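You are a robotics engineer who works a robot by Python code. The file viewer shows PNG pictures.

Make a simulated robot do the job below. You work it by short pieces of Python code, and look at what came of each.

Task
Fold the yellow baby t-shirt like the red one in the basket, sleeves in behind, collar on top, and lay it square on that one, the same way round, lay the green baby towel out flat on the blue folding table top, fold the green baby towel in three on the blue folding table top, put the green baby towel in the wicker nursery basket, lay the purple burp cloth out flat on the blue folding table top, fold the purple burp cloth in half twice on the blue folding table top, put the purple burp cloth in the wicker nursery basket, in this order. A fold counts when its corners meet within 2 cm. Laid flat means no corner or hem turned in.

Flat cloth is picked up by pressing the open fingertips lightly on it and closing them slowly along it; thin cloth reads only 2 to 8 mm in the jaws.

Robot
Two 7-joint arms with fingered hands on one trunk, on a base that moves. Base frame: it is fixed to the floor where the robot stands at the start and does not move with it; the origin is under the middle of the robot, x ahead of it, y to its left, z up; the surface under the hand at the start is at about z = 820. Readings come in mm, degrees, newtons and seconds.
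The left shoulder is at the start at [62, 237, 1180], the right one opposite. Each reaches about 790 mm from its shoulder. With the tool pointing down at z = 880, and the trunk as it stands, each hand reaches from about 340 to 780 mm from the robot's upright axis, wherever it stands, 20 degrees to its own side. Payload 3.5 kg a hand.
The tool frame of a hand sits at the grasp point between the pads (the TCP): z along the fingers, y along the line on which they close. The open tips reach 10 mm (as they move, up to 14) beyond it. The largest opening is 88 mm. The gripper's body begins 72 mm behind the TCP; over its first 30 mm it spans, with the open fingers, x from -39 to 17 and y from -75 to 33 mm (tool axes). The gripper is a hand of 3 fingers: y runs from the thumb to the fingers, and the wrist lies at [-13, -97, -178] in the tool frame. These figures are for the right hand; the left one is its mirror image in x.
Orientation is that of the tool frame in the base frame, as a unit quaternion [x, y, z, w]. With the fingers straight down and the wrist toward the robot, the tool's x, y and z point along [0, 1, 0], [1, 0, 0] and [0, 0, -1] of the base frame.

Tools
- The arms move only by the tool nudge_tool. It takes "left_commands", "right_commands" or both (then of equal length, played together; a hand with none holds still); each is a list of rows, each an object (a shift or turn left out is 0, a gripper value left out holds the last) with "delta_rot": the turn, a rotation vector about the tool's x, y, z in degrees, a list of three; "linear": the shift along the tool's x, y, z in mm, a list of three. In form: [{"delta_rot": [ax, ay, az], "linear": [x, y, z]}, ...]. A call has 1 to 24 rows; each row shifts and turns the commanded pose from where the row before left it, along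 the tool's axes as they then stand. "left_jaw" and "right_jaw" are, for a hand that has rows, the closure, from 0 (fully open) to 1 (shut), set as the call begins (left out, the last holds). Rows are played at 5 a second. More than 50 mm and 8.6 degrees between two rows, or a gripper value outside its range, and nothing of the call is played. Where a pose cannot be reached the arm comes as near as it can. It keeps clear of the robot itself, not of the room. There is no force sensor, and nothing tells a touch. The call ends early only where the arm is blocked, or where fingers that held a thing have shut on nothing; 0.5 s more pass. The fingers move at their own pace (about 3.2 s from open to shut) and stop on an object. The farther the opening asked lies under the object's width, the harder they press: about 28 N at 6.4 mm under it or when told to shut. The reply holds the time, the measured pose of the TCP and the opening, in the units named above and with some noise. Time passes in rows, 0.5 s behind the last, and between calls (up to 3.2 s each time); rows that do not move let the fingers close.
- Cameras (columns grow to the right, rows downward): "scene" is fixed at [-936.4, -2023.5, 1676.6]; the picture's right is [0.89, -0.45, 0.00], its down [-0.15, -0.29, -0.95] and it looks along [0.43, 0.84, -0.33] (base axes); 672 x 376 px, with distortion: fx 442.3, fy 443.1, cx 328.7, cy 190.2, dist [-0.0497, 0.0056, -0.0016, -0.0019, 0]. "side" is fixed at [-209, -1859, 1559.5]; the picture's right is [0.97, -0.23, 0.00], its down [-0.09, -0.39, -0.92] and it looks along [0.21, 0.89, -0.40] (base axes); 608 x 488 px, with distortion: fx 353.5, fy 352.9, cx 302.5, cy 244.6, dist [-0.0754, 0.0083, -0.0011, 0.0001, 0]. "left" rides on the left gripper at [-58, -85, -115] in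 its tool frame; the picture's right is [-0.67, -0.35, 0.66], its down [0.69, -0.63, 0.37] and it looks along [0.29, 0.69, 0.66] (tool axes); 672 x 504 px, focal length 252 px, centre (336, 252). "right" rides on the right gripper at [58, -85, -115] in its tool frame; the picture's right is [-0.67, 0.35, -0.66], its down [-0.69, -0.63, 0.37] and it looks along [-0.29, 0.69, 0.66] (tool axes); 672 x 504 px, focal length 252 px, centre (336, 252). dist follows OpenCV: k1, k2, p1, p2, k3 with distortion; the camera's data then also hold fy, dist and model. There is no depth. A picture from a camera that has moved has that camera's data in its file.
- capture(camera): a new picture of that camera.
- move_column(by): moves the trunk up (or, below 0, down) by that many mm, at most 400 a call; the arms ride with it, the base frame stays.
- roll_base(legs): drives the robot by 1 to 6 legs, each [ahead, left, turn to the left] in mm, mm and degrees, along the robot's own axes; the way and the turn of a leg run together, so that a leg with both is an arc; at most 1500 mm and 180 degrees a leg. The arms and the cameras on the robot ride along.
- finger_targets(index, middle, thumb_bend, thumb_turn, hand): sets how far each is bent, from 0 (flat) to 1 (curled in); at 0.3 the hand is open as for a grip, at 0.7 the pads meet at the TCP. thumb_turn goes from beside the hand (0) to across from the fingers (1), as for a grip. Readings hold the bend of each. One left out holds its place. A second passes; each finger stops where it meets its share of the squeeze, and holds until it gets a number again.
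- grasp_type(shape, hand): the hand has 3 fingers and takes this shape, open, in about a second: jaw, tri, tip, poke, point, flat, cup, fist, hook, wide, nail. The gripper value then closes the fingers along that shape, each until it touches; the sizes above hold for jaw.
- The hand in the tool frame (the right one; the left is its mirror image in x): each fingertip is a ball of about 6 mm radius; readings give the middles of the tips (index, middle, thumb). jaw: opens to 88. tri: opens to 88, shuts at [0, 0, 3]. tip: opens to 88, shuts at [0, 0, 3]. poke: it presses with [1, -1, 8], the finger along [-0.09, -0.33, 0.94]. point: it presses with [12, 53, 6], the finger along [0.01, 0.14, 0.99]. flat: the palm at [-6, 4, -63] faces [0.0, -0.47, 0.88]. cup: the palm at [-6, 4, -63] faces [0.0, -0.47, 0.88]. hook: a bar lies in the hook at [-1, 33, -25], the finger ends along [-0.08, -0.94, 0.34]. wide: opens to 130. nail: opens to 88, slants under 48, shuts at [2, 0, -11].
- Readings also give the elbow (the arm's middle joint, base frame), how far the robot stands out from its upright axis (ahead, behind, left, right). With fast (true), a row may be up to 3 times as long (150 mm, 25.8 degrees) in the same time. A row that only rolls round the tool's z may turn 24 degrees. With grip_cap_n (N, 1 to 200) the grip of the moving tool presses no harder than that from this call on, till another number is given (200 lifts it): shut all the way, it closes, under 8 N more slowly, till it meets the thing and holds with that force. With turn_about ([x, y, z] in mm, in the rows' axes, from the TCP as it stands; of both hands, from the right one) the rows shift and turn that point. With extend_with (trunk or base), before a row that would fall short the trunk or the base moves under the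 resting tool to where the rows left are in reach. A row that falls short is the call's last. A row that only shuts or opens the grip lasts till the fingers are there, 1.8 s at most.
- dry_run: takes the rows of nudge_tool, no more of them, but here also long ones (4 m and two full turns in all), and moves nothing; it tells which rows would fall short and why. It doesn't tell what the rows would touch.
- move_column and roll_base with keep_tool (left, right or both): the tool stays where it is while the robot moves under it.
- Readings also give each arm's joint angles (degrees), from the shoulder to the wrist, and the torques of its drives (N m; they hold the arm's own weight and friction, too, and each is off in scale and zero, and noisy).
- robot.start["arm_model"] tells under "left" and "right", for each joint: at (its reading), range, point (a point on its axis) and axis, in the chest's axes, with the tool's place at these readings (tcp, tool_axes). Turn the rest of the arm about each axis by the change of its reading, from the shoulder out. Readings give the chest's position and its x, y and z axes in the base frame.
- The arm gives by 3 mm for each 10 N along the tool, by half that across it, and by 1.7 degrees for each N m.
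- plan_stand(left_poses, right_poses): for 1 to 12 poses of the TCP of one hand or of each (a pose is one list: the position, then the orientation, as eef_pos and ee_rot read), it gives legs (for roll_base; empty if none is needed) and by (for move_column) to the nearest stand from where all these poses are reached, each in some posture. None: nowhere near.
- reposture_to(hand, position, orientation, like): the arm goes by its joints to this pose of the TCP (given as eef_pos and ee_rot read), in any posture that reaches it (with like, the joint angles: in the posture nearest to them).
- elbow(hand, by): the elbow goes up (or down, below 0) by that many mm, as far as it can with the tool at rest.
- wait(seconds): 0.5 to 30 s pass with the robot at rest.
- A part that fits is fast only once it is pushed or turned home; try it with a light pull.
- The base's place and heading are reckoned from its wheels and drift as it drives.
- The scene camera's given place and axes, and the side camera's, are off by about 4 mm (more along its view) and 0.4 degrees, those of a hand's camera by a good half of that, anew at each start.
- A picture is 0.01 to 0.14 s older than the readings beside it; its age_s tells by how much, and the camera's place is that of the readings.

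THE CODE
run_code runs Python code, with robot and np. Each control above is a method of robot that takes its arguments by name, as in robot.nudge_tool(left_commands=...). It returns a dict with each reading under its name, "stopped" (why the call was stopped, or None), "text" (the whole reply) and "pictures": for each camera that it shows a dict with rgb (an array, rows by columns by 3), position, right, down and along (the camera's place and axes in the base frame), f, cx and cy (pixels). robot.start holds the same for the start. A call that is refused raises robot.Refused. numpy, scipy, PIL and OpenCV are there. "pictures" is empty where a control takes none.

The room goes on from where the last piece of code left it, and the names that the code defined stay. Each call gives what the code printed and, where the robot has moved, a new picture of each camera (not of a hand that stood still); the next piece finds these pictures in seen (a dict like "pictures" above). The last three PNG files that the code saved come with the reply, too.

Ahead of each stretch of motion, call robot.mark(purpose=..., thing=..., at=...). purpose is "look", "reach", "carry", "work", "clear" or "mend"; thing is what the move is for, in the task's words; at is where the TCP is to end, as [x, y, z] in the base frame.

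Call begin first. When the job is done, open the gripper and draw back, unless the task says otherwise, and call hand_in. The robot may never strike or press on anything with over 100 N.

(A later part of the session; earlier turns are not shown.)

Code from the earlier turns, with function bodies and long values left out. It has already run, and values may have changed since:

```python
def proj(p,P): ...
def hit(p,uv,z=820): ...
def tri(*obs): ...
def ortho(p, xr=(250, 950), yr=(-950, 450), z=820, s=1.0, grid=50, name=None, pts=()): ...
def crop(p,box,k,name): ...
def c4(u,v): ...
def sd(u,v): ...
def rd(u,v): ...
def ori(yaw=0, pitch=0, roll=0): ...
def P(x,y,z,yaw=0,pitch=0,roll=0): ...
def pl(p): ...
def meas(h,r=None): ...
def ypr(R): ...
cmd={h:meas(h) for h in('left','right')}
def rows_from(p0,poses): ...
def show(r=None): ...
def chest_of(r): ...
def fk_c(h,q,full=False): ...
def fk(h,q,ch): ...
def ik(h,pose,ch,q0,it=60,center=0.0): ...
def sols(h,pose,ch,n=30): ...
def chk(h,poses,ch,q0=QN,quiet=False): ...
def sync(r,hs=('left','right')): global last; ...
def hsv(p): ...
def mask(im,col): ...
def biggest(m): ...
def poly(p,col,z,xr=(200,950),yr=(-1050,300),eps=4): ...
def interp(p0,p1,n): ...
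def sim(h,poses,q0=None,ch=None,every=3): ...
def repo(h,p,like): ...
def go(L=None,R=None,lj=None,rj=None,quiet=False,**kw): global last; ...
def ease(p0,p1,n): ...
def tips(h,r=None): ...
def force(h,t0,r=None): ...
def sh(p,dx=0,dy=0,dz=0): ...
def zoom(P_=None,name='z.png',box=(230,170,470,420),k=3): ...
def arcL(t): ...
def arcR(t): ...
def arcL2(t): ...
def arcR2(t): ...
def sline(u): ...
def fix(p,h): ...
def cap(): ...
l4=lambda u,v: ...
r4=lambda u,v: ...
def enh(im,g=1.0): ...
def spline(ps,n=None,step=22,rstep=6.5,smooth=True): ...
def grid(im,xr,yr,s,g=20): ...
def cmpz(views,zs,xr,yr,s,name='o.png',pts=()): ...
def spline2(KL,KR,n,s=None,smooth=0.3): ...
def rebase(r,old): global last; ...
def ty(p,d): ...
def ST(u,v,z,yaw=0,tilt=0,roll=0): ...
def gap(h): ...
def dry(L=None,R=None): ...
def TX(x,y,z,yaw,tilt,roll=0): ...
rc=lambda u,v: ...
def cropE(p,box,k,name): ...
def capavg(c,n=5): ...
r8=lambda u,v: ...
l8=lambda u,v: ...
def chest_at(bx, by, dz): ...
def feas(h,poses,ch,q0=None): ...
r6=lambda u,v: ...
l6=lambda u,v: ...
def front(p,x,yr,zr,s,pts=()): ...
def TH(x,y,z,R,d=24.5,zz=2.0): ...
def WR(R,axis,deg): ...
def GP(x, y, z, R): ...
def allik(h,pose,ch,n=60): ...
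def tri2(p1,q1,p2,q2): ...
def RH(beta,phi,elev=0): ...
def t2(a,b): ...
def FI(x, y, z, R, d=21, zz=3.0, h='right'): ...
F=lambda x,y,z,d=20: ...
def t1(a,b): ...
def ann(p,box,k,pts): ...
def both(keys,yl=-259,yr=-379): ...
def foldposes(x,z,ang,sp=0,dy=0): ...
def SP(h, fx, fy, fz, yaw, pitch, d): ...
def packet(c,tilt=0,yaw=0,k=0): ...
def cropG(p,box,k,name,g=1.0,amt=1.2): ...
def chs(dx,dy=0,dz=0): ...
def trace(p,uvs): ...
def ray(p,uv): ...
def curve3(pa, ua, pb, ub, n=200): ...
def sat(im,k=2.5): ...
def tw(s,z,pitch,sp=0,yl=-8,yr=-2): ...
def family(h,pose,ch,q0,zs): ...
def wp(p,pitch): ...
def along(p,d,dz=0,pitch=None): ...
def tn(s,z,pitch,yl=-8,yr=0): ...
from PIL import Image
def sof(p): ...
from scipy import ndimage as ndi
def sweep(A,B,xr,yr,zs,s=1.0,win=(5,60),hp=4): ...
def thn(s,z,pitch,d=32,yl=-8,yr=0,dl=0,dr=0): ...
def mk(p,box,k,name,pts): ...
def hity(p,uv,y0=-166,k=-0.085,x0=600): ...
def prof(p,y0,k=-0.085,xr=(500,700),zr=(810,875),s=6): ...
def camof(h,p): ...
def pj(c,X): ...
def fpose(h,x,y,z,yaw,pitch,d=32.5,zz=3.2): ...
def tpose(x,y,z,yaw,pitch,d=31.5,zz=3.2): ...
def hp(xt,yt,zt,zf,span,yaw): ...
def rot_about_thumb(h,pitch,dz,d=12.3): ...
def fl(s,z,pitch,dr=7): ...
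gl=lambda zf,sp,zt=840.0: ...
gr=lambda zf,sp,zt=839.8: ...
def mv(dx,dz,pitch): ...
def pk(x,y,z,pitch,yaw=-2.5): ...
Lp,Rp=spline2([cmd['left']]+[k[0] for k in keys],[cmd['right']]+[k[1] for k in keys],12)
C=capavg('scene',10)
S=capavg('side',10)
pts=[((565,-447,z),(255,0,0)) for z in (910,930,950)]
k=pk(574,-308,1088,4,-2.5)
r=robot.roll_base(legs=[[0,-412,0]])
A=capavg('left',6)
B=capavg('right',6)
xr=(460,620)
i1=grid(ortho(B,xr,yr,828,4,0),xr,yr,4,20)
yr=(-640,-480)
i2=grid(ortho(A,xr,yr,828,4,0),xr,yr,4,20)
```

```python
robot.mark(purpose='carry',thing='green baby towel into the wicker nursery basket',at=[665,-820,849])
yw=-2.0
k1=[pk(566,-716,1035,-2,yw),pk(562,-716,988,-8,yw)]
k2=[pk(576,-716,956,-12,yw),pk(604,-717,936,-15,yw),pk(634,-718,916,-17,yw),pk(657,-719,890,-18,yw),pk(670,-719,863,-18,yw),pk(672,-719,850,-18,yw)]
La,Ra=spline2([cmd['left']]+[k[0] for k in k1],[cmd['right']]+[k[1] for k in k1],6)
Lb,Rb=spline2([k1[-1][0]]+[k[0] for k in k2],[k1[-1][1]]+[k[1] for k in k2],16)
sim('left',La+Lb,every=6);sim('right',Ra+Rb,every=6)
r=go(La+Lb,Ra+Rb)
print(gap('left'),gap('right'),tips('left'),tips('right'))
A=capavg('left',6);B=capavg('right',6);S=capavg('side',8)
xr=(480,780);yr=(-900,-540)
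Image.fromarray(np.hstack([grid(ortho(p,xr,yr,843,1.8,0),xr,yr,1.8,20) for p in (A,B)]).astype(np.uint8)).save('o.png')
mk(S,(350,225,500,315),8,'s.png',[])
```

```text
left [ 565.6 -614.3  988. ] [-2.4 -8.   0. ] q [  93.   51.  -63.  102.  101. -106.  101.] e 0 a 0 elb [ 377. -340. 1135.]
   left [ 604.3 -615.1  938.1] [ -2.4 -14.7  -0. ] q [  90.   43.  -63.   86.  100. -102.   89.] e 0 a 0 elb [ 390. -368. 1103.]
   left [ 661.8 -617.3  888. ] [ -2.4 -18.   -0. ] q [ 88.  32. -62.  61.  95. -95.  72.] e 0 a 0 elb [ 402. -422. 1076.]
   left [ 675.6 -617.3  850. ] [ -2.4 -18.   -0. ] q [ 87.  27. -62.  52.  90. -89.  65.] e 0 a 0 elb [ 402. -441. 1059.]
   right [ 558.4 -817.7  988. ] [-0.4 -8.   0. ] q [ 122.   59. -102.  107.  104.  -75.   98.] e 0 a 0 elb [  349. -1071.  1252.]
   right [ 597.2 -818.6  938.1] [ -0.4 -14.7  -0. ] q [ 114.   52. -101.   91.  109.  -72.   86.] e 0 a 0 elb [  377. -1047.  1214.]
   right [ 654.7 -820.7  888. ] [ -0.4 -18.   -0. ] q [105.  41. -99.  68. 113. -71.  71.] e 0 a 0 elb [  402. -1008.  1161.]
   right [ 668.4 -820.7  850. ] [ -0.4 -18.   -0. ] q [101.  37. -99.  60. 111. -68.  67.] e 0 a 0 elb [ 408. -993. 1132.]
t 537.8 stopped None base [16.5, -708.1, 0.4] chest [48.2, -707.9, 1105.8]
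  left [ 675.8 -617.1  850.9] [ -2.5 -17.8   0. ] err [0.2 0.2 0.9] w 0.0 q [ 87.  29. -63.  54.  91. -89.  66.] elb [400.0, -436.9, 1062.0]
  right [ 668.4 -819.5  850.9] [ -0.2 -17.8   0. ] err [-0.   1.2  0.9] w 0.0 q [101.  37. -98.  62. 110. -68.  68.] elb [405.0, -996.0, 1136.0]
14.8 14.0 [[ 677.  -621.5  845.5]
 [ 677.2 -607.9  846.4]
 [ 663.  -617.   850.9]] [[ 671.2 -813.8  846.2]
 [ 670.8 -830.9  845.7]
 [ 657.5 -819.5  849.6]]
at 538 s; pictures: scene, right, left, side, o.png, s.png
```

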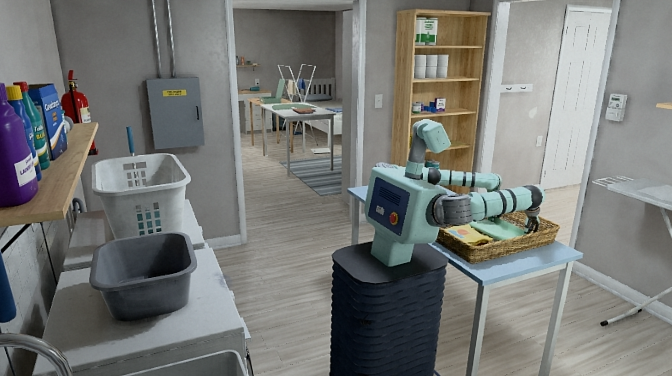

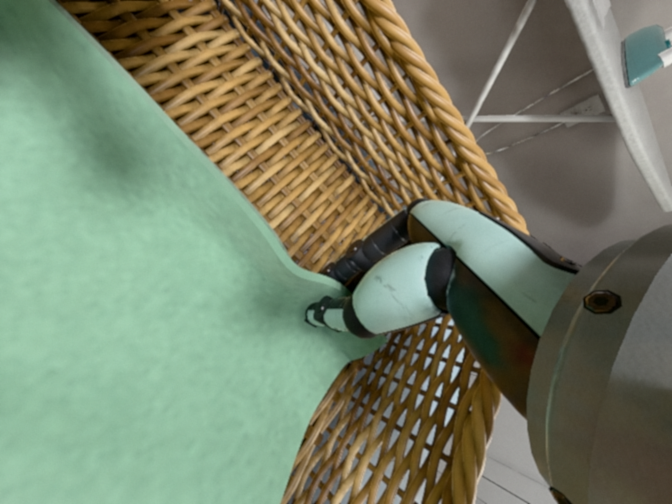

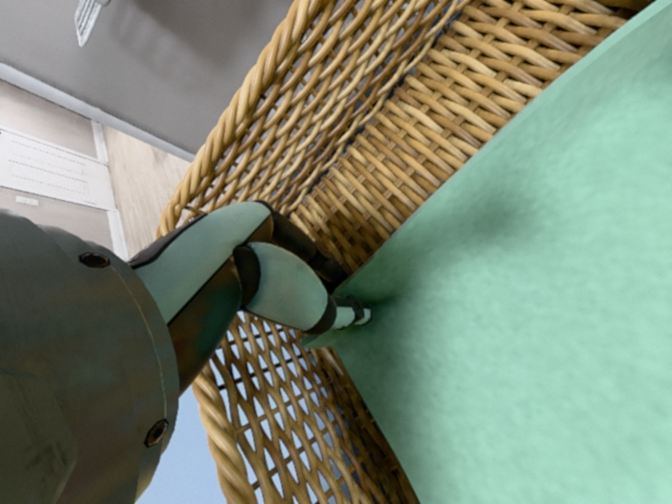

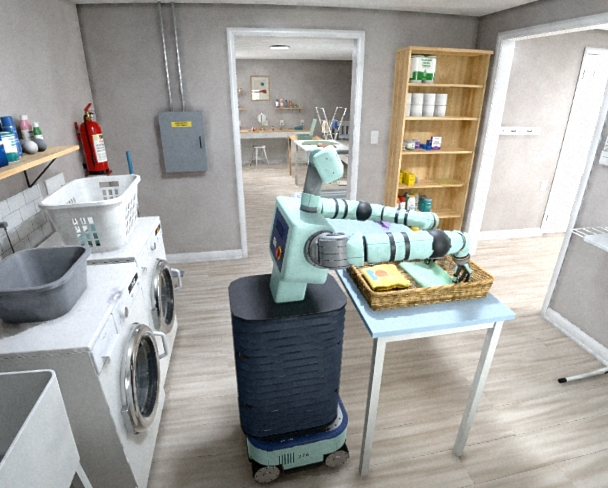

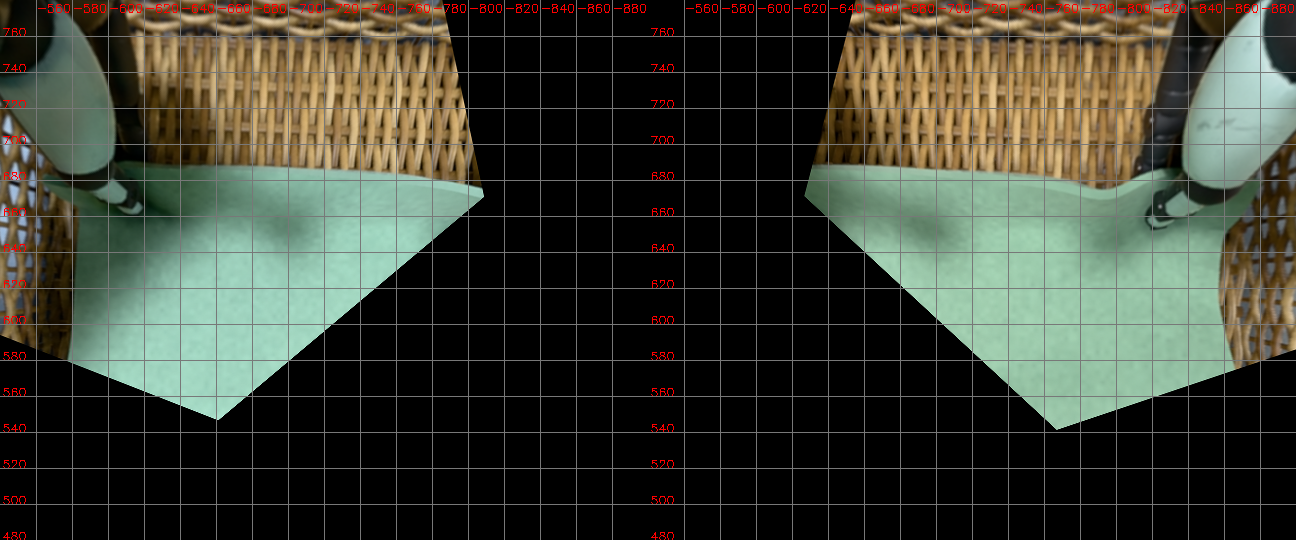

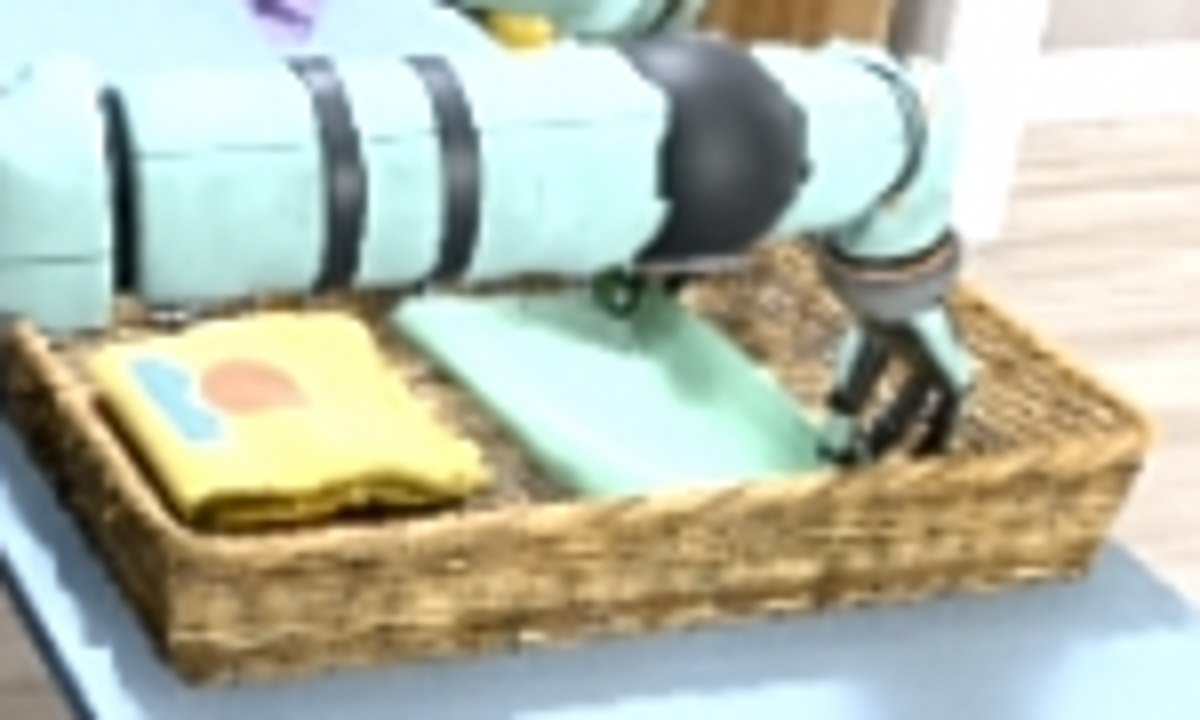

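```python
robot.mark(purpose='clear',thing='green baby towel',at=[630,-820,940])
keys=[pk(676,-719,851,-16,yw),pk(683,-719,852,-12,yw),pk(690,-719,853,-9,yw),pk(692,-719,856,-8,yw)]
La,Ra=spline2([cmd['left']]+[k[0] for k in keys],[cmd['right']]+[k[1] for k in keys],8)
k2=[pk(692,-719,856,-8,yw),pk(688,-719,885,-6,yw),pk(660,-719,925,-6,yw),pk(625,-719,942,-8,yw)]
Lb,Rb=spline2([k[0] for k in k2],[k[1] for k in k2],7)
r=go(La+Lb,Ra+Rb,lj=0.55,rj=0.55)
A=capavg('left',6);B=capavg('right',6);S=capavg('side',8)
xr=(480,780);yr=(-900,-540)
Image.fromarray(np.hstack([grid(ortho(p,xr,yr,845,1.8,0),xr,yr,1.8,20) for p in (A,B)]).astype(np.uint8)).save('o.png')
mk(S,(350,225,500,315),8,'s.png',[])
```

```text
t 541.5 stopped None base [16.5, -708.1, 0.4] chest [48.5, -708.0, 1106.9]
  left [ 628.9 -615.6  941.9] [-2.4 -7.9 -0.1] err [ 0.3  1.7 -0.1] w 40.0 q [ 89.  44. -63.  87.  91. -97.  88.] elb [387.0, -367.0, 1104.0]
  right [ 622.  -819.5  941.6] [-0.2 -7.7  0.1] err [ 0.6  1.2 -0.4] w 40.0 q [ 114.   52. -102.   92.  100.  -68.   89.] elb [374.0, -1048.0, 1217.0]
at 542 s; pictures: scene, right, left, side, o.png, s.png
```

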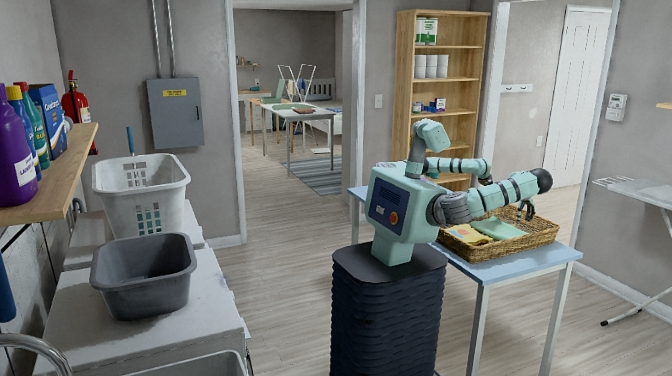

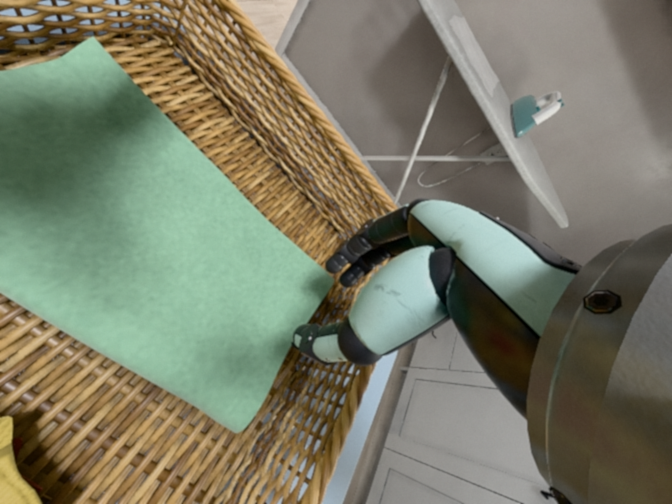

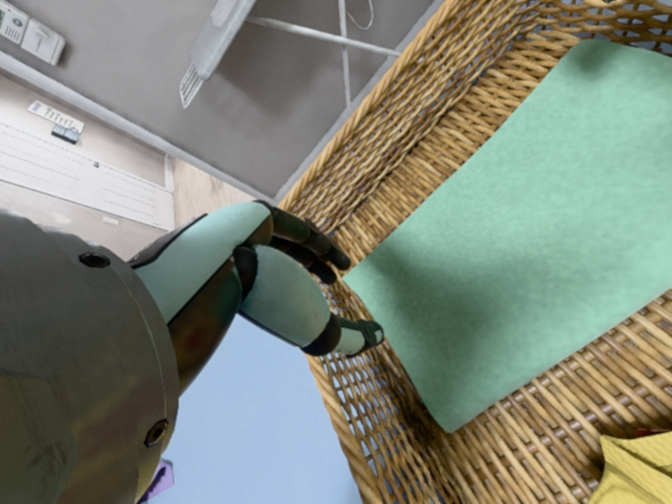

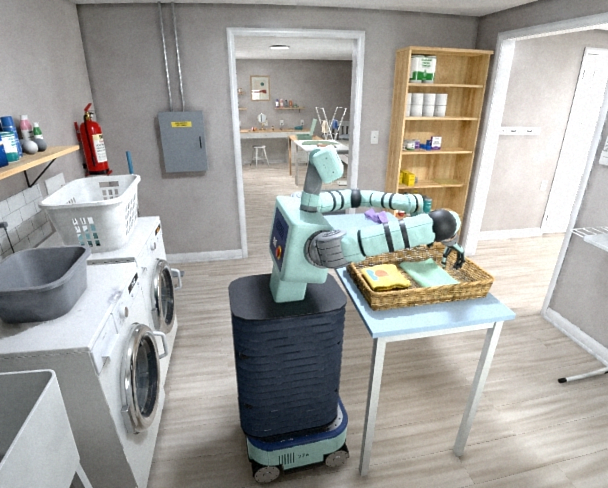

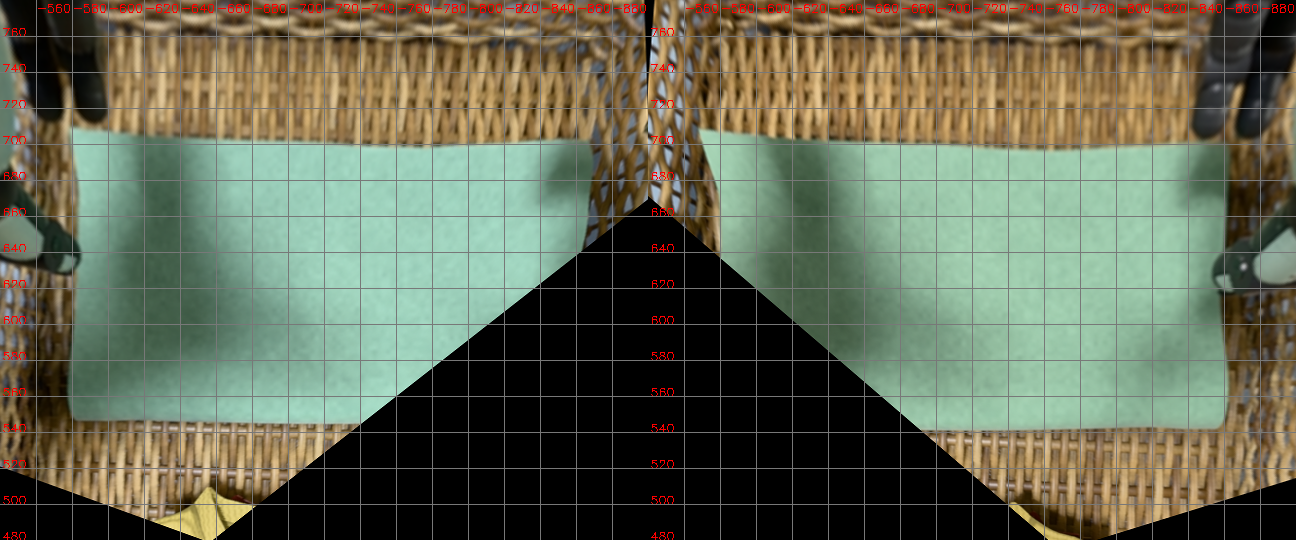

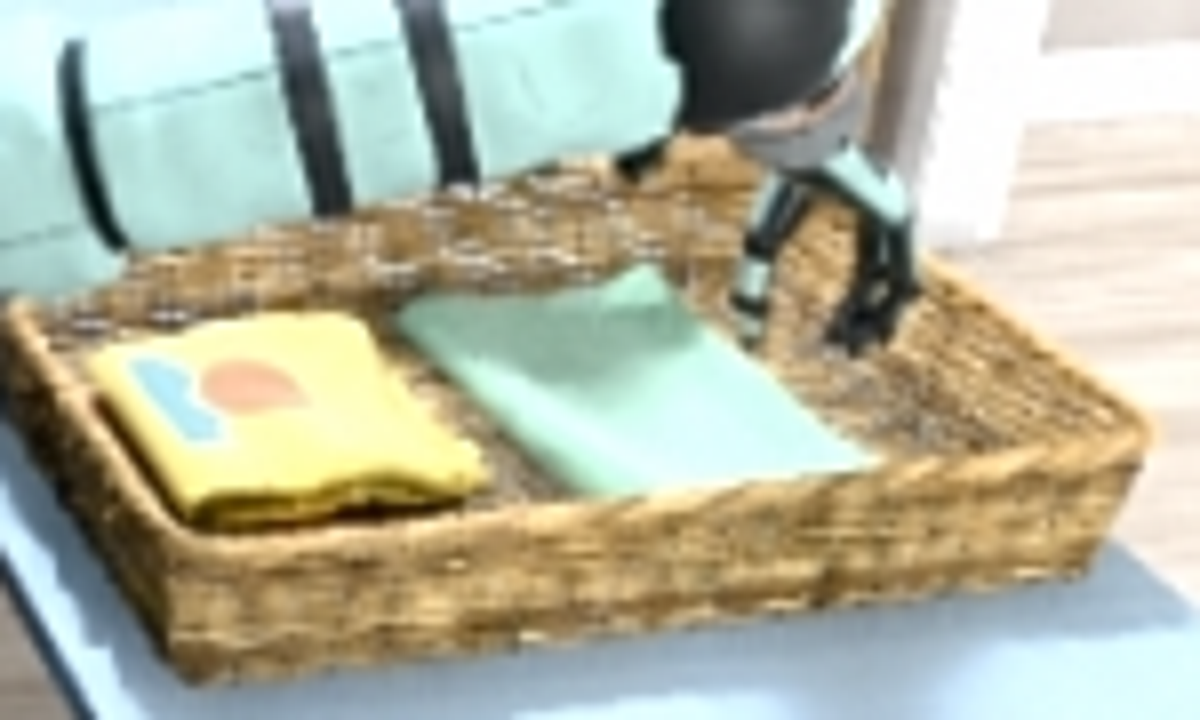

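```python
robot.mark(purpose='look',thing='green baby towel in the basket: do the corners still meet',at=[640,-922,938])
KL=[cmd['left'],P(634,-560,942,-15,-3),P(640,-494,936,-28,2)]
KR=[cmd['right'],P(630,-872,942,14,-3),P(638,-918,938,26,2)]
Lp,Rp=spline2(KL,KR,7)
sim('left',Lp,every=7);sim('right',Rp,every=7)
r=go(Lp,Rp)
A=capavg('left',14);B=capavg('right',14)
Image.fromarray(np.vstack([prof(A,-580,-0.0,xr=(525,725),zr=(810,885)),prof(B,-860,-0.0,xr=(525,725),zr=(810,885))])).save('p.png')
print(A['position'],B['position'])
for nm,p,y in(('a',A,-580),('b',B,-860)):
    uv=np.array([np.array(proj(p,np.array([x,y,845.]))).ravel()[:2] for x in(535,715)])
    b=(max(0,int(uv[:,0].min())-15),max(0,int(uv[:,1].min())-30),min(672,int(uv[:,0].max())+15),min(504,int(uv[:,1].max())+30));print(b)
    cropG(p,b,4,nm+'.png',g=0.6)
```

```text
left [ 640. -494.  936.] [-28.   2.   0.] q [ 72.  61. -49.  91.  92. -71.  36.] e 0 a 0 elb [ 325. -266. 1072.]
   right [ 638. -918.  938.] [26.  2.  0.] q [101.  71. -94.  94.  97. -44.  38.] e 0 a 0 elb [  327. -1141.  1181.]
t 544.0 stopped None base [16.5, -708.1, 0.4] chest [47.8, -708.0, 1106.9]
  left [ 640.8 -493.4  935.8] [-27.7   2.   -0.3] err [ 0.8  0.6 -0.2] w 40.0 q [ 72.  62. -48.  92.  92. -71.  36.] elb [321.0, -266.0, 1074.0]
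  right [ 638.3 -917.7  938.1] [25.8  1.8 -0.1] err [0.3 0.3 0.1] w 40.0 q [101.  71. -93.  95.  97. -46.  39.] elb [324.0, -1143.0, 1181.0]
[ 536.2 -500.8 1048.7] [ 532.7 -903.5 1049.5]
(379, 192, 669, 299)
(30, 215, 304, 356)
at 544 s; pictures: scene, right, left, side, p.png, a.png, b.png
```

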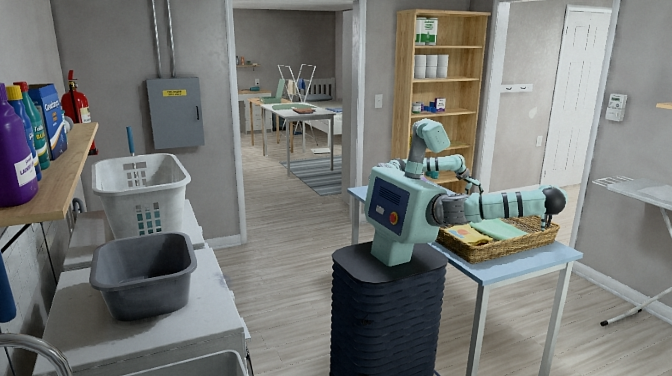

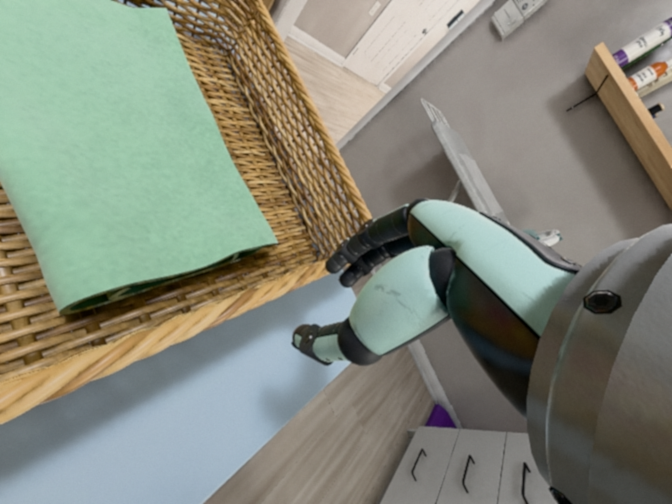

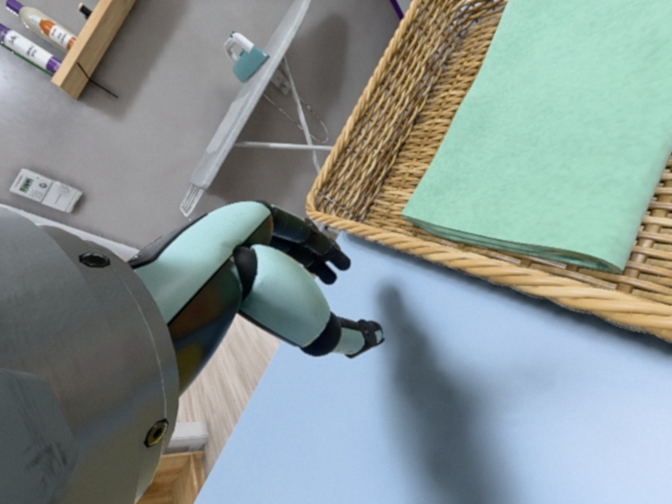

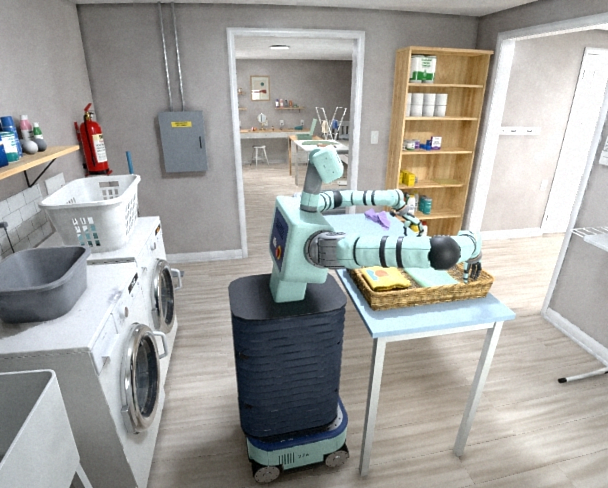

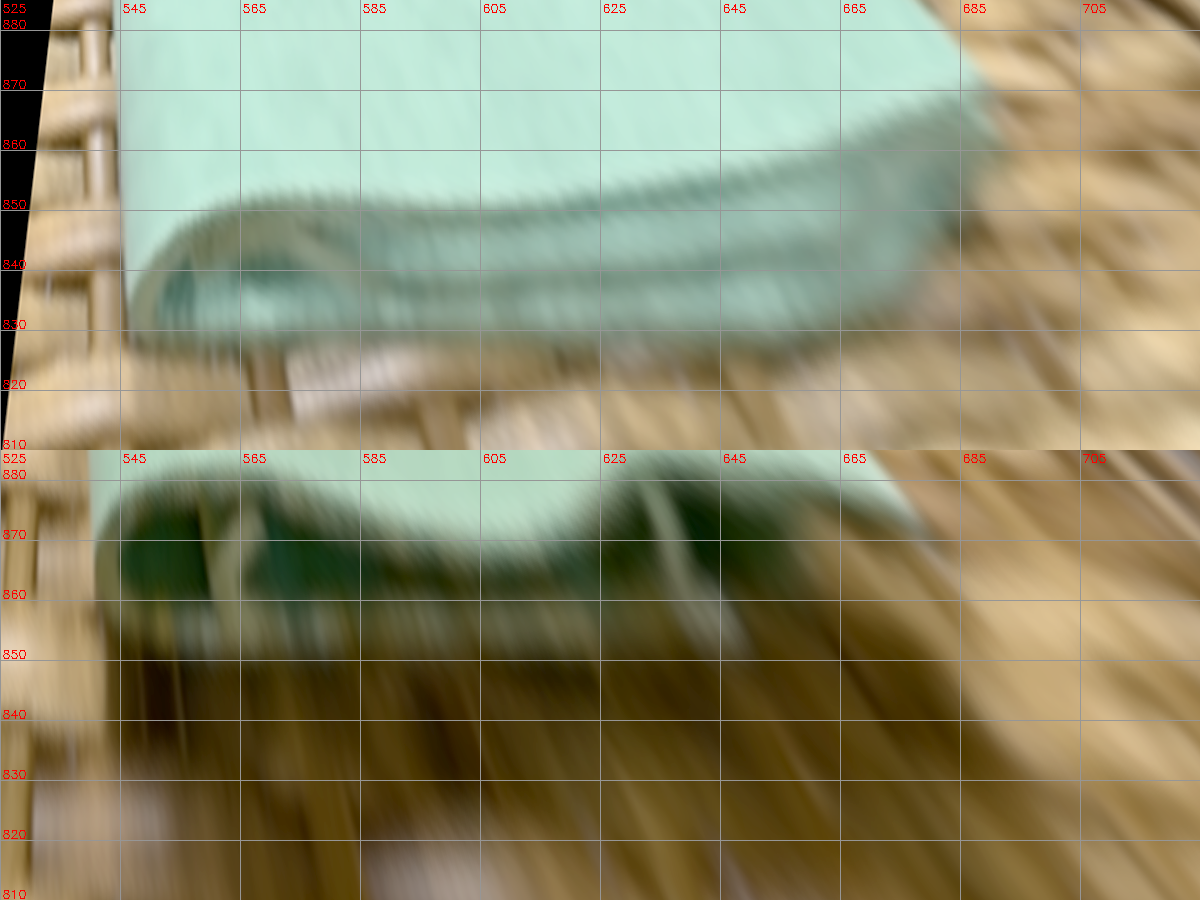

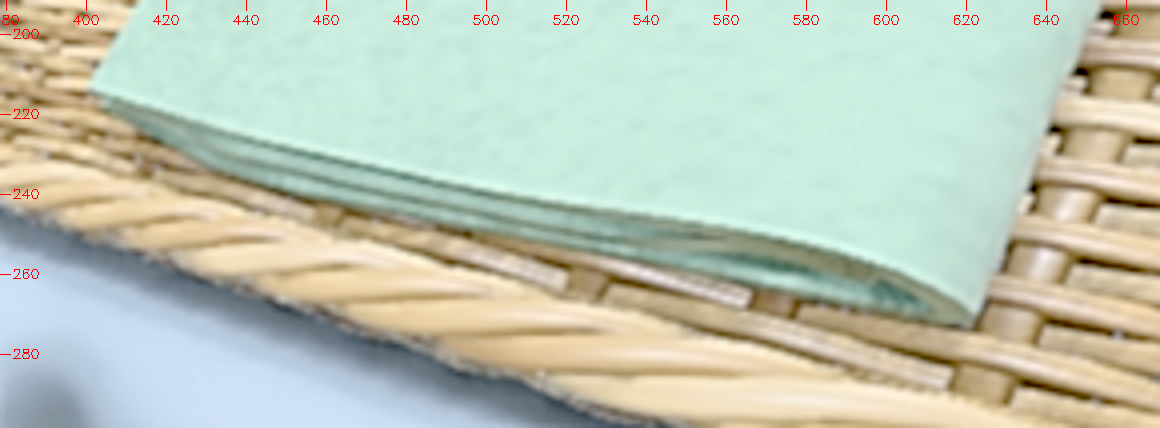

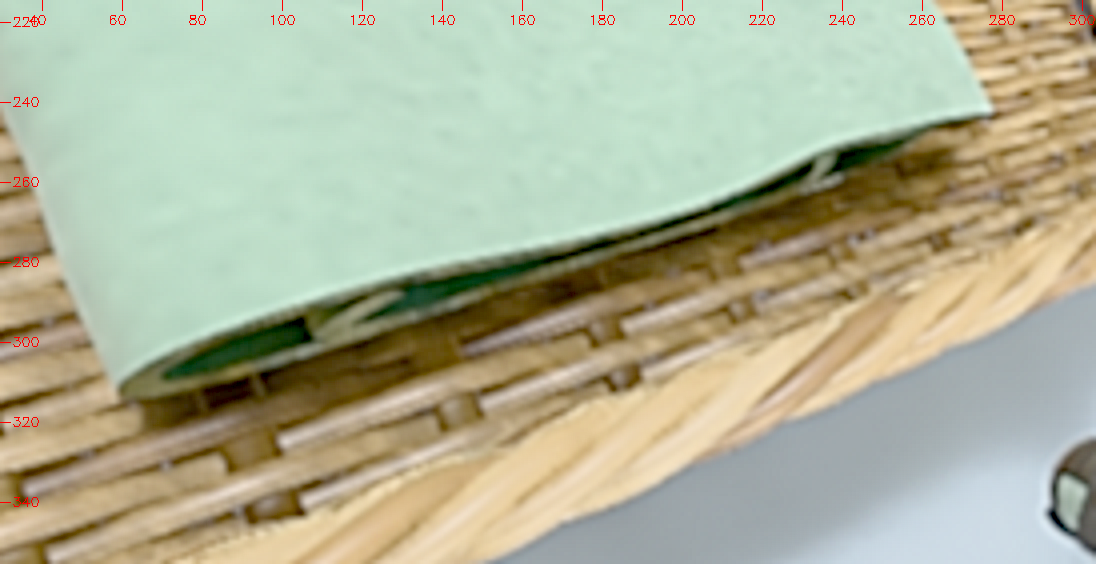

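```python
B1=B
r=go(None,interp(cmd['right'],P(650,-950,930,28,6),3))
B2=capavg('right',16)
print(B2['position'])
uv=np.array([np.array(proj(B2,np.array([x,-856,845.]))).ravel()[:2] for x in(535,715)])
b=(max(0,int(uv[:,0].min())-15),max(0,int(uv[:,1].min())-25),min(672,int(uv[:,0].max())+15),min(504,int(uv[:,1].max())+25));print(b)
cropG(B2,b,5,'b.png',g=0.5)
Image.fromarray(np.vstack([prof(B1,-855,-0.0,xr=(525,725),zr=(810,885)),prof(B2,-855,-0.0,xr=(525,725),zr=(810,885))])).save('p.png')
```

```text
t 545.2 stopped None base [16.5, -708.1, 0.4] chest [48.1, -708.1, 1106.1]
  left [ 640.7 -493.5  935.8] [-27.7   2.   -0.3] err [ 0.7  0.5 -0.2] w 40.0 q [ 72.  62. -48.  92.  92. -72.  36.] elb [321.0, -266.0, 1073.0]
  right [ 650.  -949.5  929.9] [28.  6.  0.] err [ 0.   0.5 -0.1] w 40.0 q [ 97.  74. -92.  92.  99. -38.  26.] elb [312.0, -1159.0, 1171.0]
[ 537.  -943.2 1034.8]
(0, 197, 282, 287)
at 545 s; pictures: scene, right, side, b.png, p.png
```

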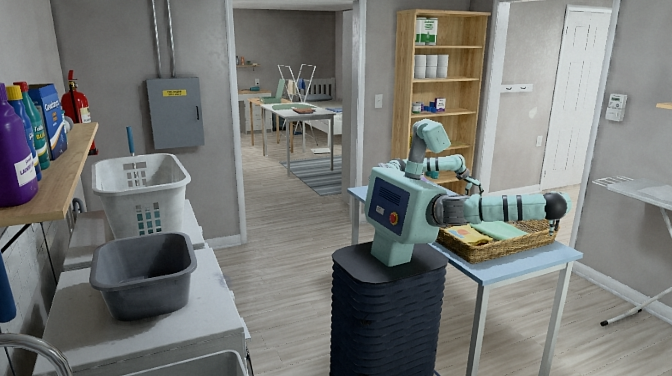

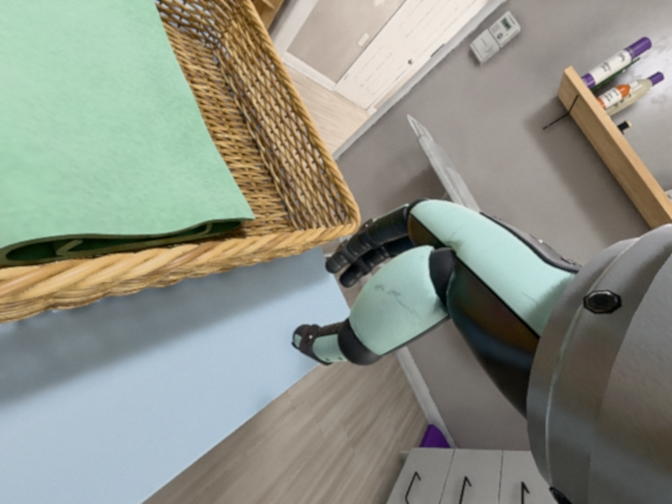

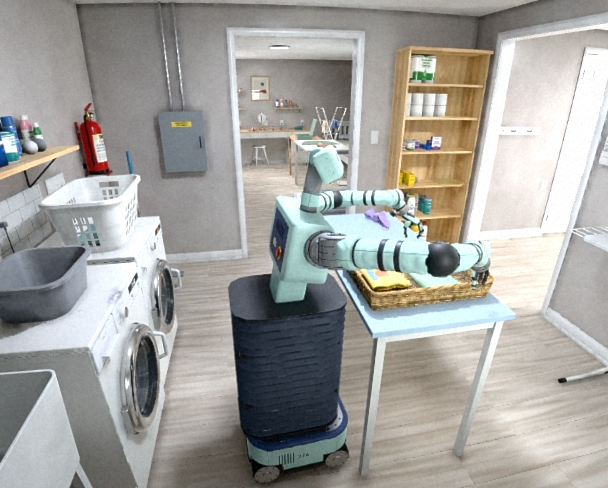

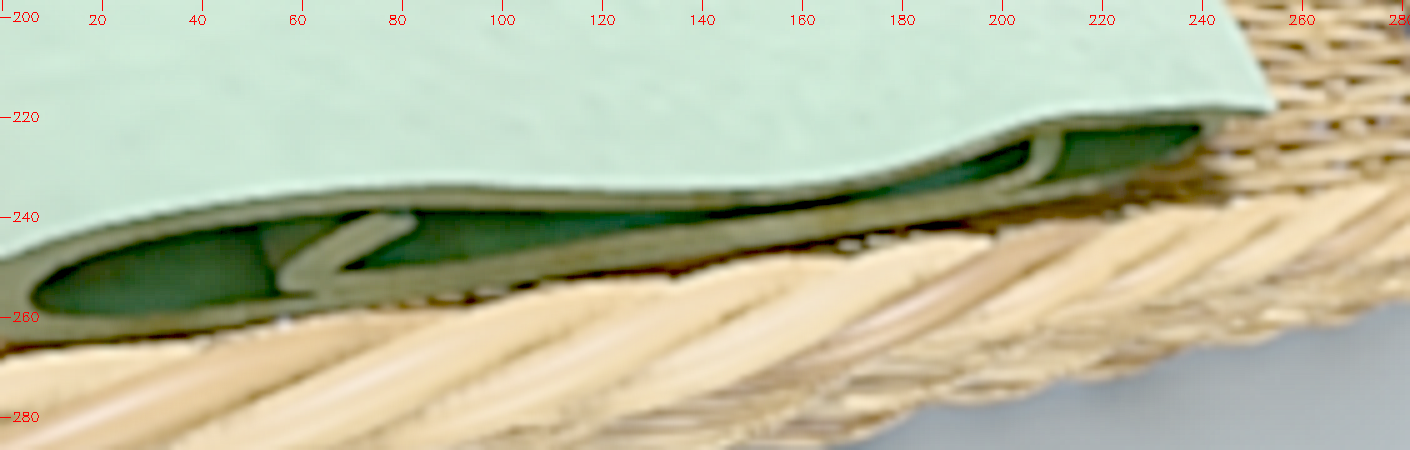

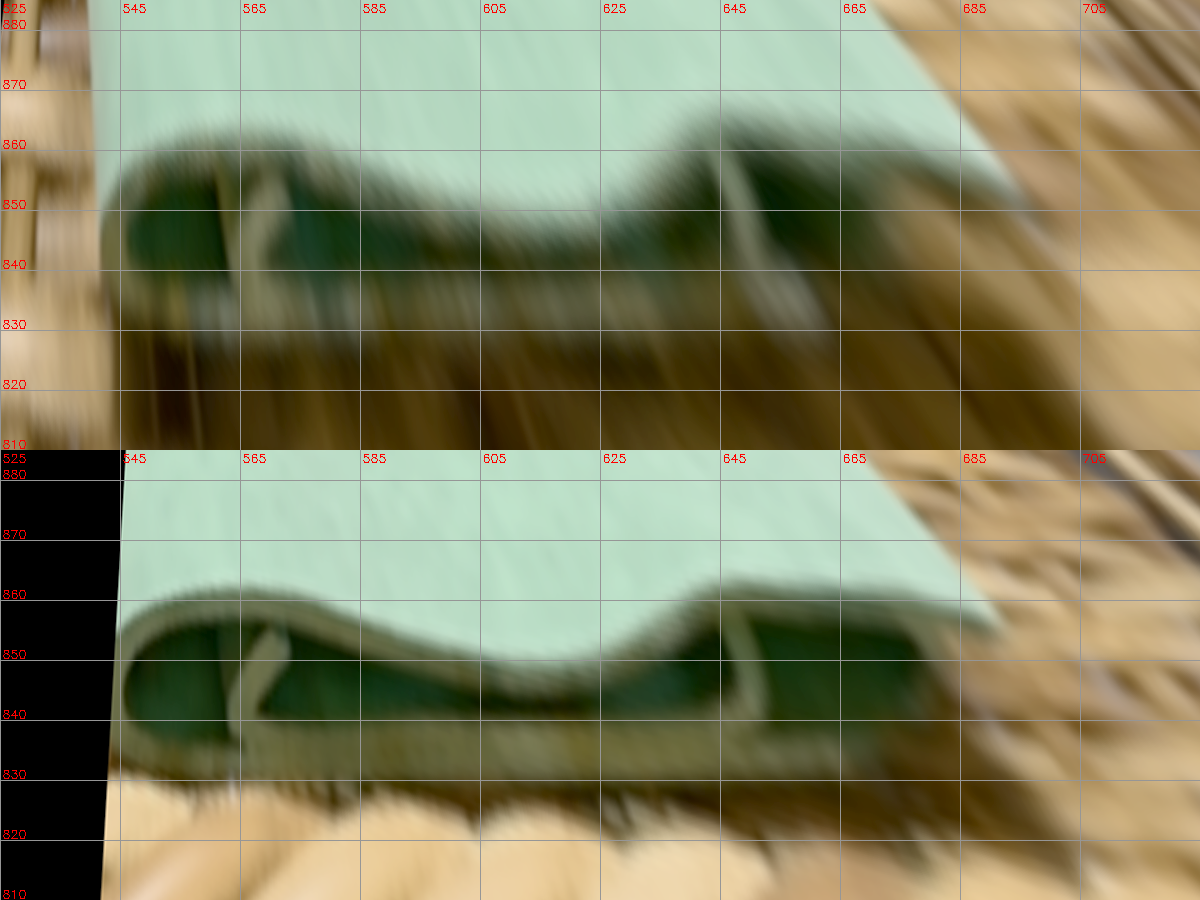

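```python
A_look=A
robot.mark(purpose='mend',thing='green baby towel: top hem',at=[682,-822,895])
KL=[cmd['left'],P(650,-555,942,-15,0),P(668,-605,925,-5,0),P(682,-618,895,-2,0)]
KR=[cmd['right'],P(655,-885,944,14,3),P(668,-835,926,3,0),P(680,-822,895,0,0)]
Lp,Rp=spline2(KL,KR,10)
r=go(Lp,Rp,lj=0.6,rj=0.6)
A=capavg('left',10);B=capavg('right',10)
xr=(620,740);yr=(-880,-560)
Image.fromarray(np.vstack([grid(ortho(p,xr,yr,855,3,0),xr,yr,3,10) for p in (A,B)]).astype(np.uint8)).save('o.png')
def hempts(p,xr,yr,z):
    im=np.array(ortho(p,xr,yr,z,2,0)).astype(float)
    g=(im[...,1]-im[...,0])/(im.sum(2)+10)
    m=ndi.uniform_filter(g,3)>0.035
    out={}
    for y in range(yr[1]-5,yr[0],-10):
        col=m[:,int((yr[1]-y)*2)]
        idx=[i for i in range(len(col)-12) if col[i:i+12].all()]
        if idx: out[y]=xr[1]-idx[0]/2
    return out
for z in (845,855,865):
    print(z)
    for nm,p in(('A',A),('B',B),('Al',A_look),('B1',B1)):
        h=hempts(p,(660,740),(-860,-580),z); print(' ',nm,[(y,h.get(y)) for y in(-605,-615,-625,-645,-725,-805,-815,-825,-835)])
```

```text
t 547.6 stopped None base [16.5, -708.1, 0.4] chest [49.4, -708.1, 1105.1]
  left [ 682.4 -618.1  894.6] [-2.3 -0.   0.2] err [ 0.4 -0.1 -0.4] w 36.0 q [ 84.  38. -61.  77.  73. -85.  80.] elb [390.0, -388.0, 1062.0]
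  right [ 679.9 -821.2  895.1] [-0.   0.1  0.2] err [-0.1  0.8  0.1] w 36.0 q [ 106.   46. -100.   81.   84.  -60.   89.] elb [392.0, -1033.0, 1169.0]
845
  A [(-605, 705.0), (-615, 704.0), (-625, 704.0), (-645, 703.0), (-725, 700.0), (-805, 698.5), (-815, 699.5), (-825, 700.0), (-835, 701.0)]
  B [(-605, 701.5), (-615, 701.0), (-625, 701.0), (-645, 700.5), (-725, 696.0), (-805, 696.5), (-815, 696.5), (-825, 697.0), (-835, 698.0)]
  Al [(-605, 711.0), (-615, 709.5), (-625, 709.0), (-645, 706.0), (-725, 703.5), (-805, 701.5), (-815, 702.5), (-825, 703.0), (-835, 703.0)]
  B1 [(-605, 705.0), (-615, 703.5), (-625, 703.0), (-645, 701.0), (-725, 697.5), (-805, 699.5), (-815, 699.5), (-825, 700.5), (-835, 701.5)]
855
  A [(-605, 699.0), (-615, 698.0), (-625, 697.5), (-645, 696.5), (-725, 693.0), (-805, 693.0), (-815, 693.5), (-825, 694.5), (-835, None)]
  B [(-605, None), (-615, 695.0), (-625, 695.0), (-645, 694.5), (-725, 690.0), (-805, 690.0), (-815, 690.5), (-825, 691.5), (-835, 692.5)]
  Al [(-605, 701.5), (-615, 700.0), (-625, 699.0), (-645, 696.5), (-725, 694.0), (-805, 695.0), (-815, 695.0), (-825, 695.5), (-835, 696.0)]
  B1 [(-605, 697.5), (-615, 696.5), (-625, 695.5), (-645, 693.5), (-725, 690.5), (-805, 691.0), (-815, 691.0), (-825, 691.5), (-835, 692.5)]
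865
  A [(-605, 692.5), (-615, 691.5), (-625, 691.5), (-645, 690.5), (-725, 686.0), (-805, 687.0), (-815, 688.0), (-825, None), (-835, None)]
  B [(-605, None), (-615, None), (-625, 688.5), (-645, 688.0), (-725, 684.0), (-805, 683.5), (-815, 684.5), (-825, 685.0), (-835, 686.5)]
  Al [(-605, 692.5), (-615, 692.0), (-625, 690.0), (-645, 688.0), (-725, 684.5), (-805, 687.5), (-815, 688.5), (-825, 690.0), (-835, None)]
  B1 [(-605, 691.5), (-615, 690.0), (-625, 688.5), (-645, 686.5), (-725, 683.0), (-805, 682.0), (-815, 683.0), (-825, 683.5), (-835, 684.5)]
at 548 s; pictures: scene, right, left, side, o.png
```

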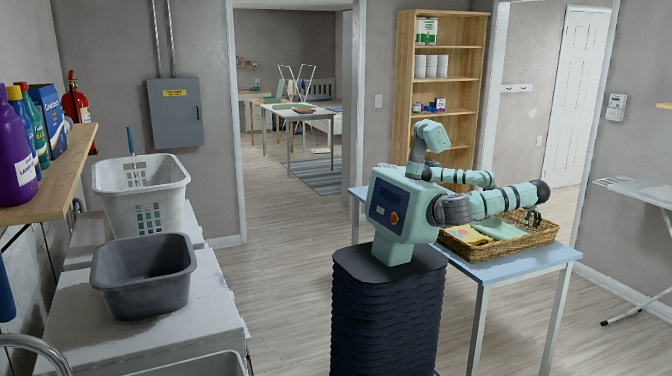

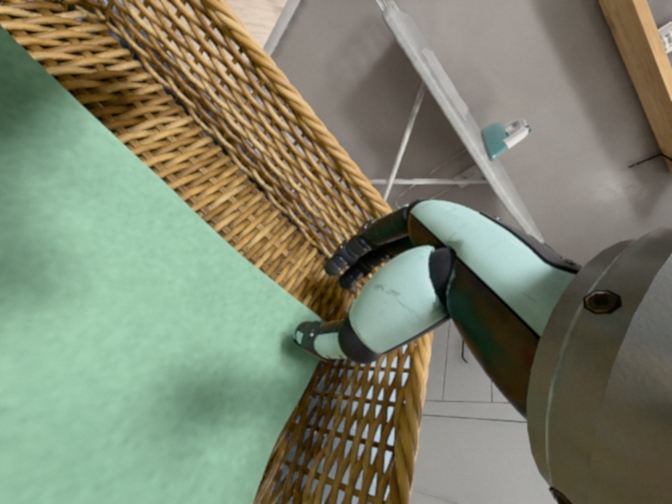

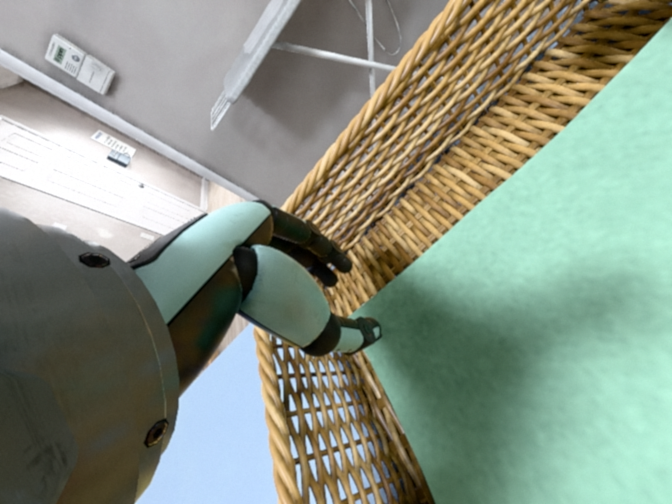

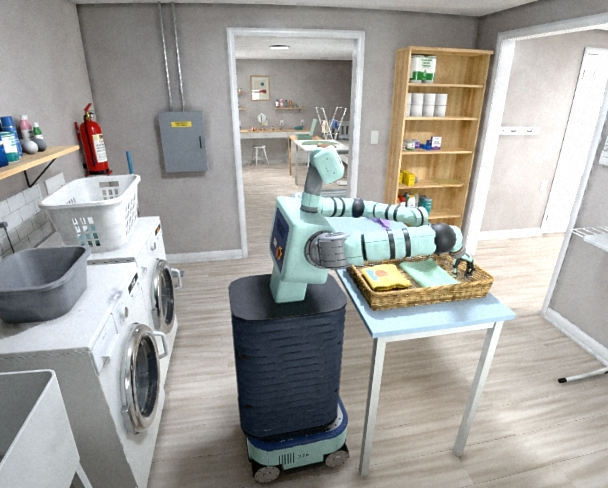

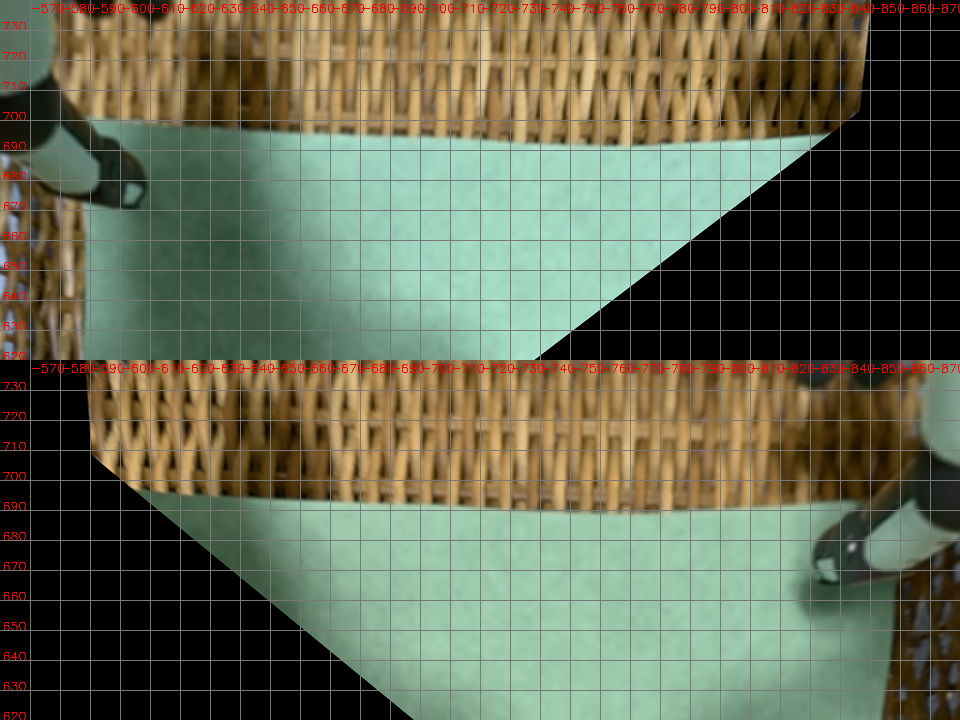

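```python
gl=lambda zf,sp,zt: hp(659,-618,zt,zf,sp,-2)
gr=lambda zf,sp,zt: hp(655,-822,zt,zf,sp,0)
La=interp(cmd['left'],gl(854,47.5,851),4);Ra=interp(cmd['right'],gr(848.5,47.5,850),4)
r=go(La,Ra,quiet=True)
A=capavg('left',4);B=capavg('right',4)
cropG(A,(270,220,450,400),3,'a.png',g=0.6);cropG(B,(230,220,410,400),3,'b.png',g=0.6)
print(tips('left'),tips('right'))
for z in (850,855,860,865):
    print(z,[(nm,[hempts(p,(660,740),(-860,-580),z).get(y) for y in ys]) for nm,p,ys in(('A',A,(-635,-645,-665)),('B',B,(-775,-795,-805)))])
```

```text
[[ 706.6 -623.7  853.7]
 [ 707.3 -610.3  853.6]
 [ 658.6 -617.6  850. ]] [[ 702.4 -816.9  848.2]
 [ 702.3 -830.4  848.3]
 [ 655.  -820.8  848.4]]
850 [('A', [701.0, 700.0, 698.5]), ('B', [692.0, 694.0, 694.5])]
855 [('A', [696.5, 695.5, 693.5]), ('B', [688.0, 689.5, 690.0])]
860 [('A', [691.5, 691.0, 688.5]), ('B', [683.5, 685.0, 686.0])]
865 [('A', [686.5, 686.0, 683.5]), ('B', [679.5, 680.5, 683.5])]
at 549 s; pictures: scene, right, left, side, a.png, b.png
```

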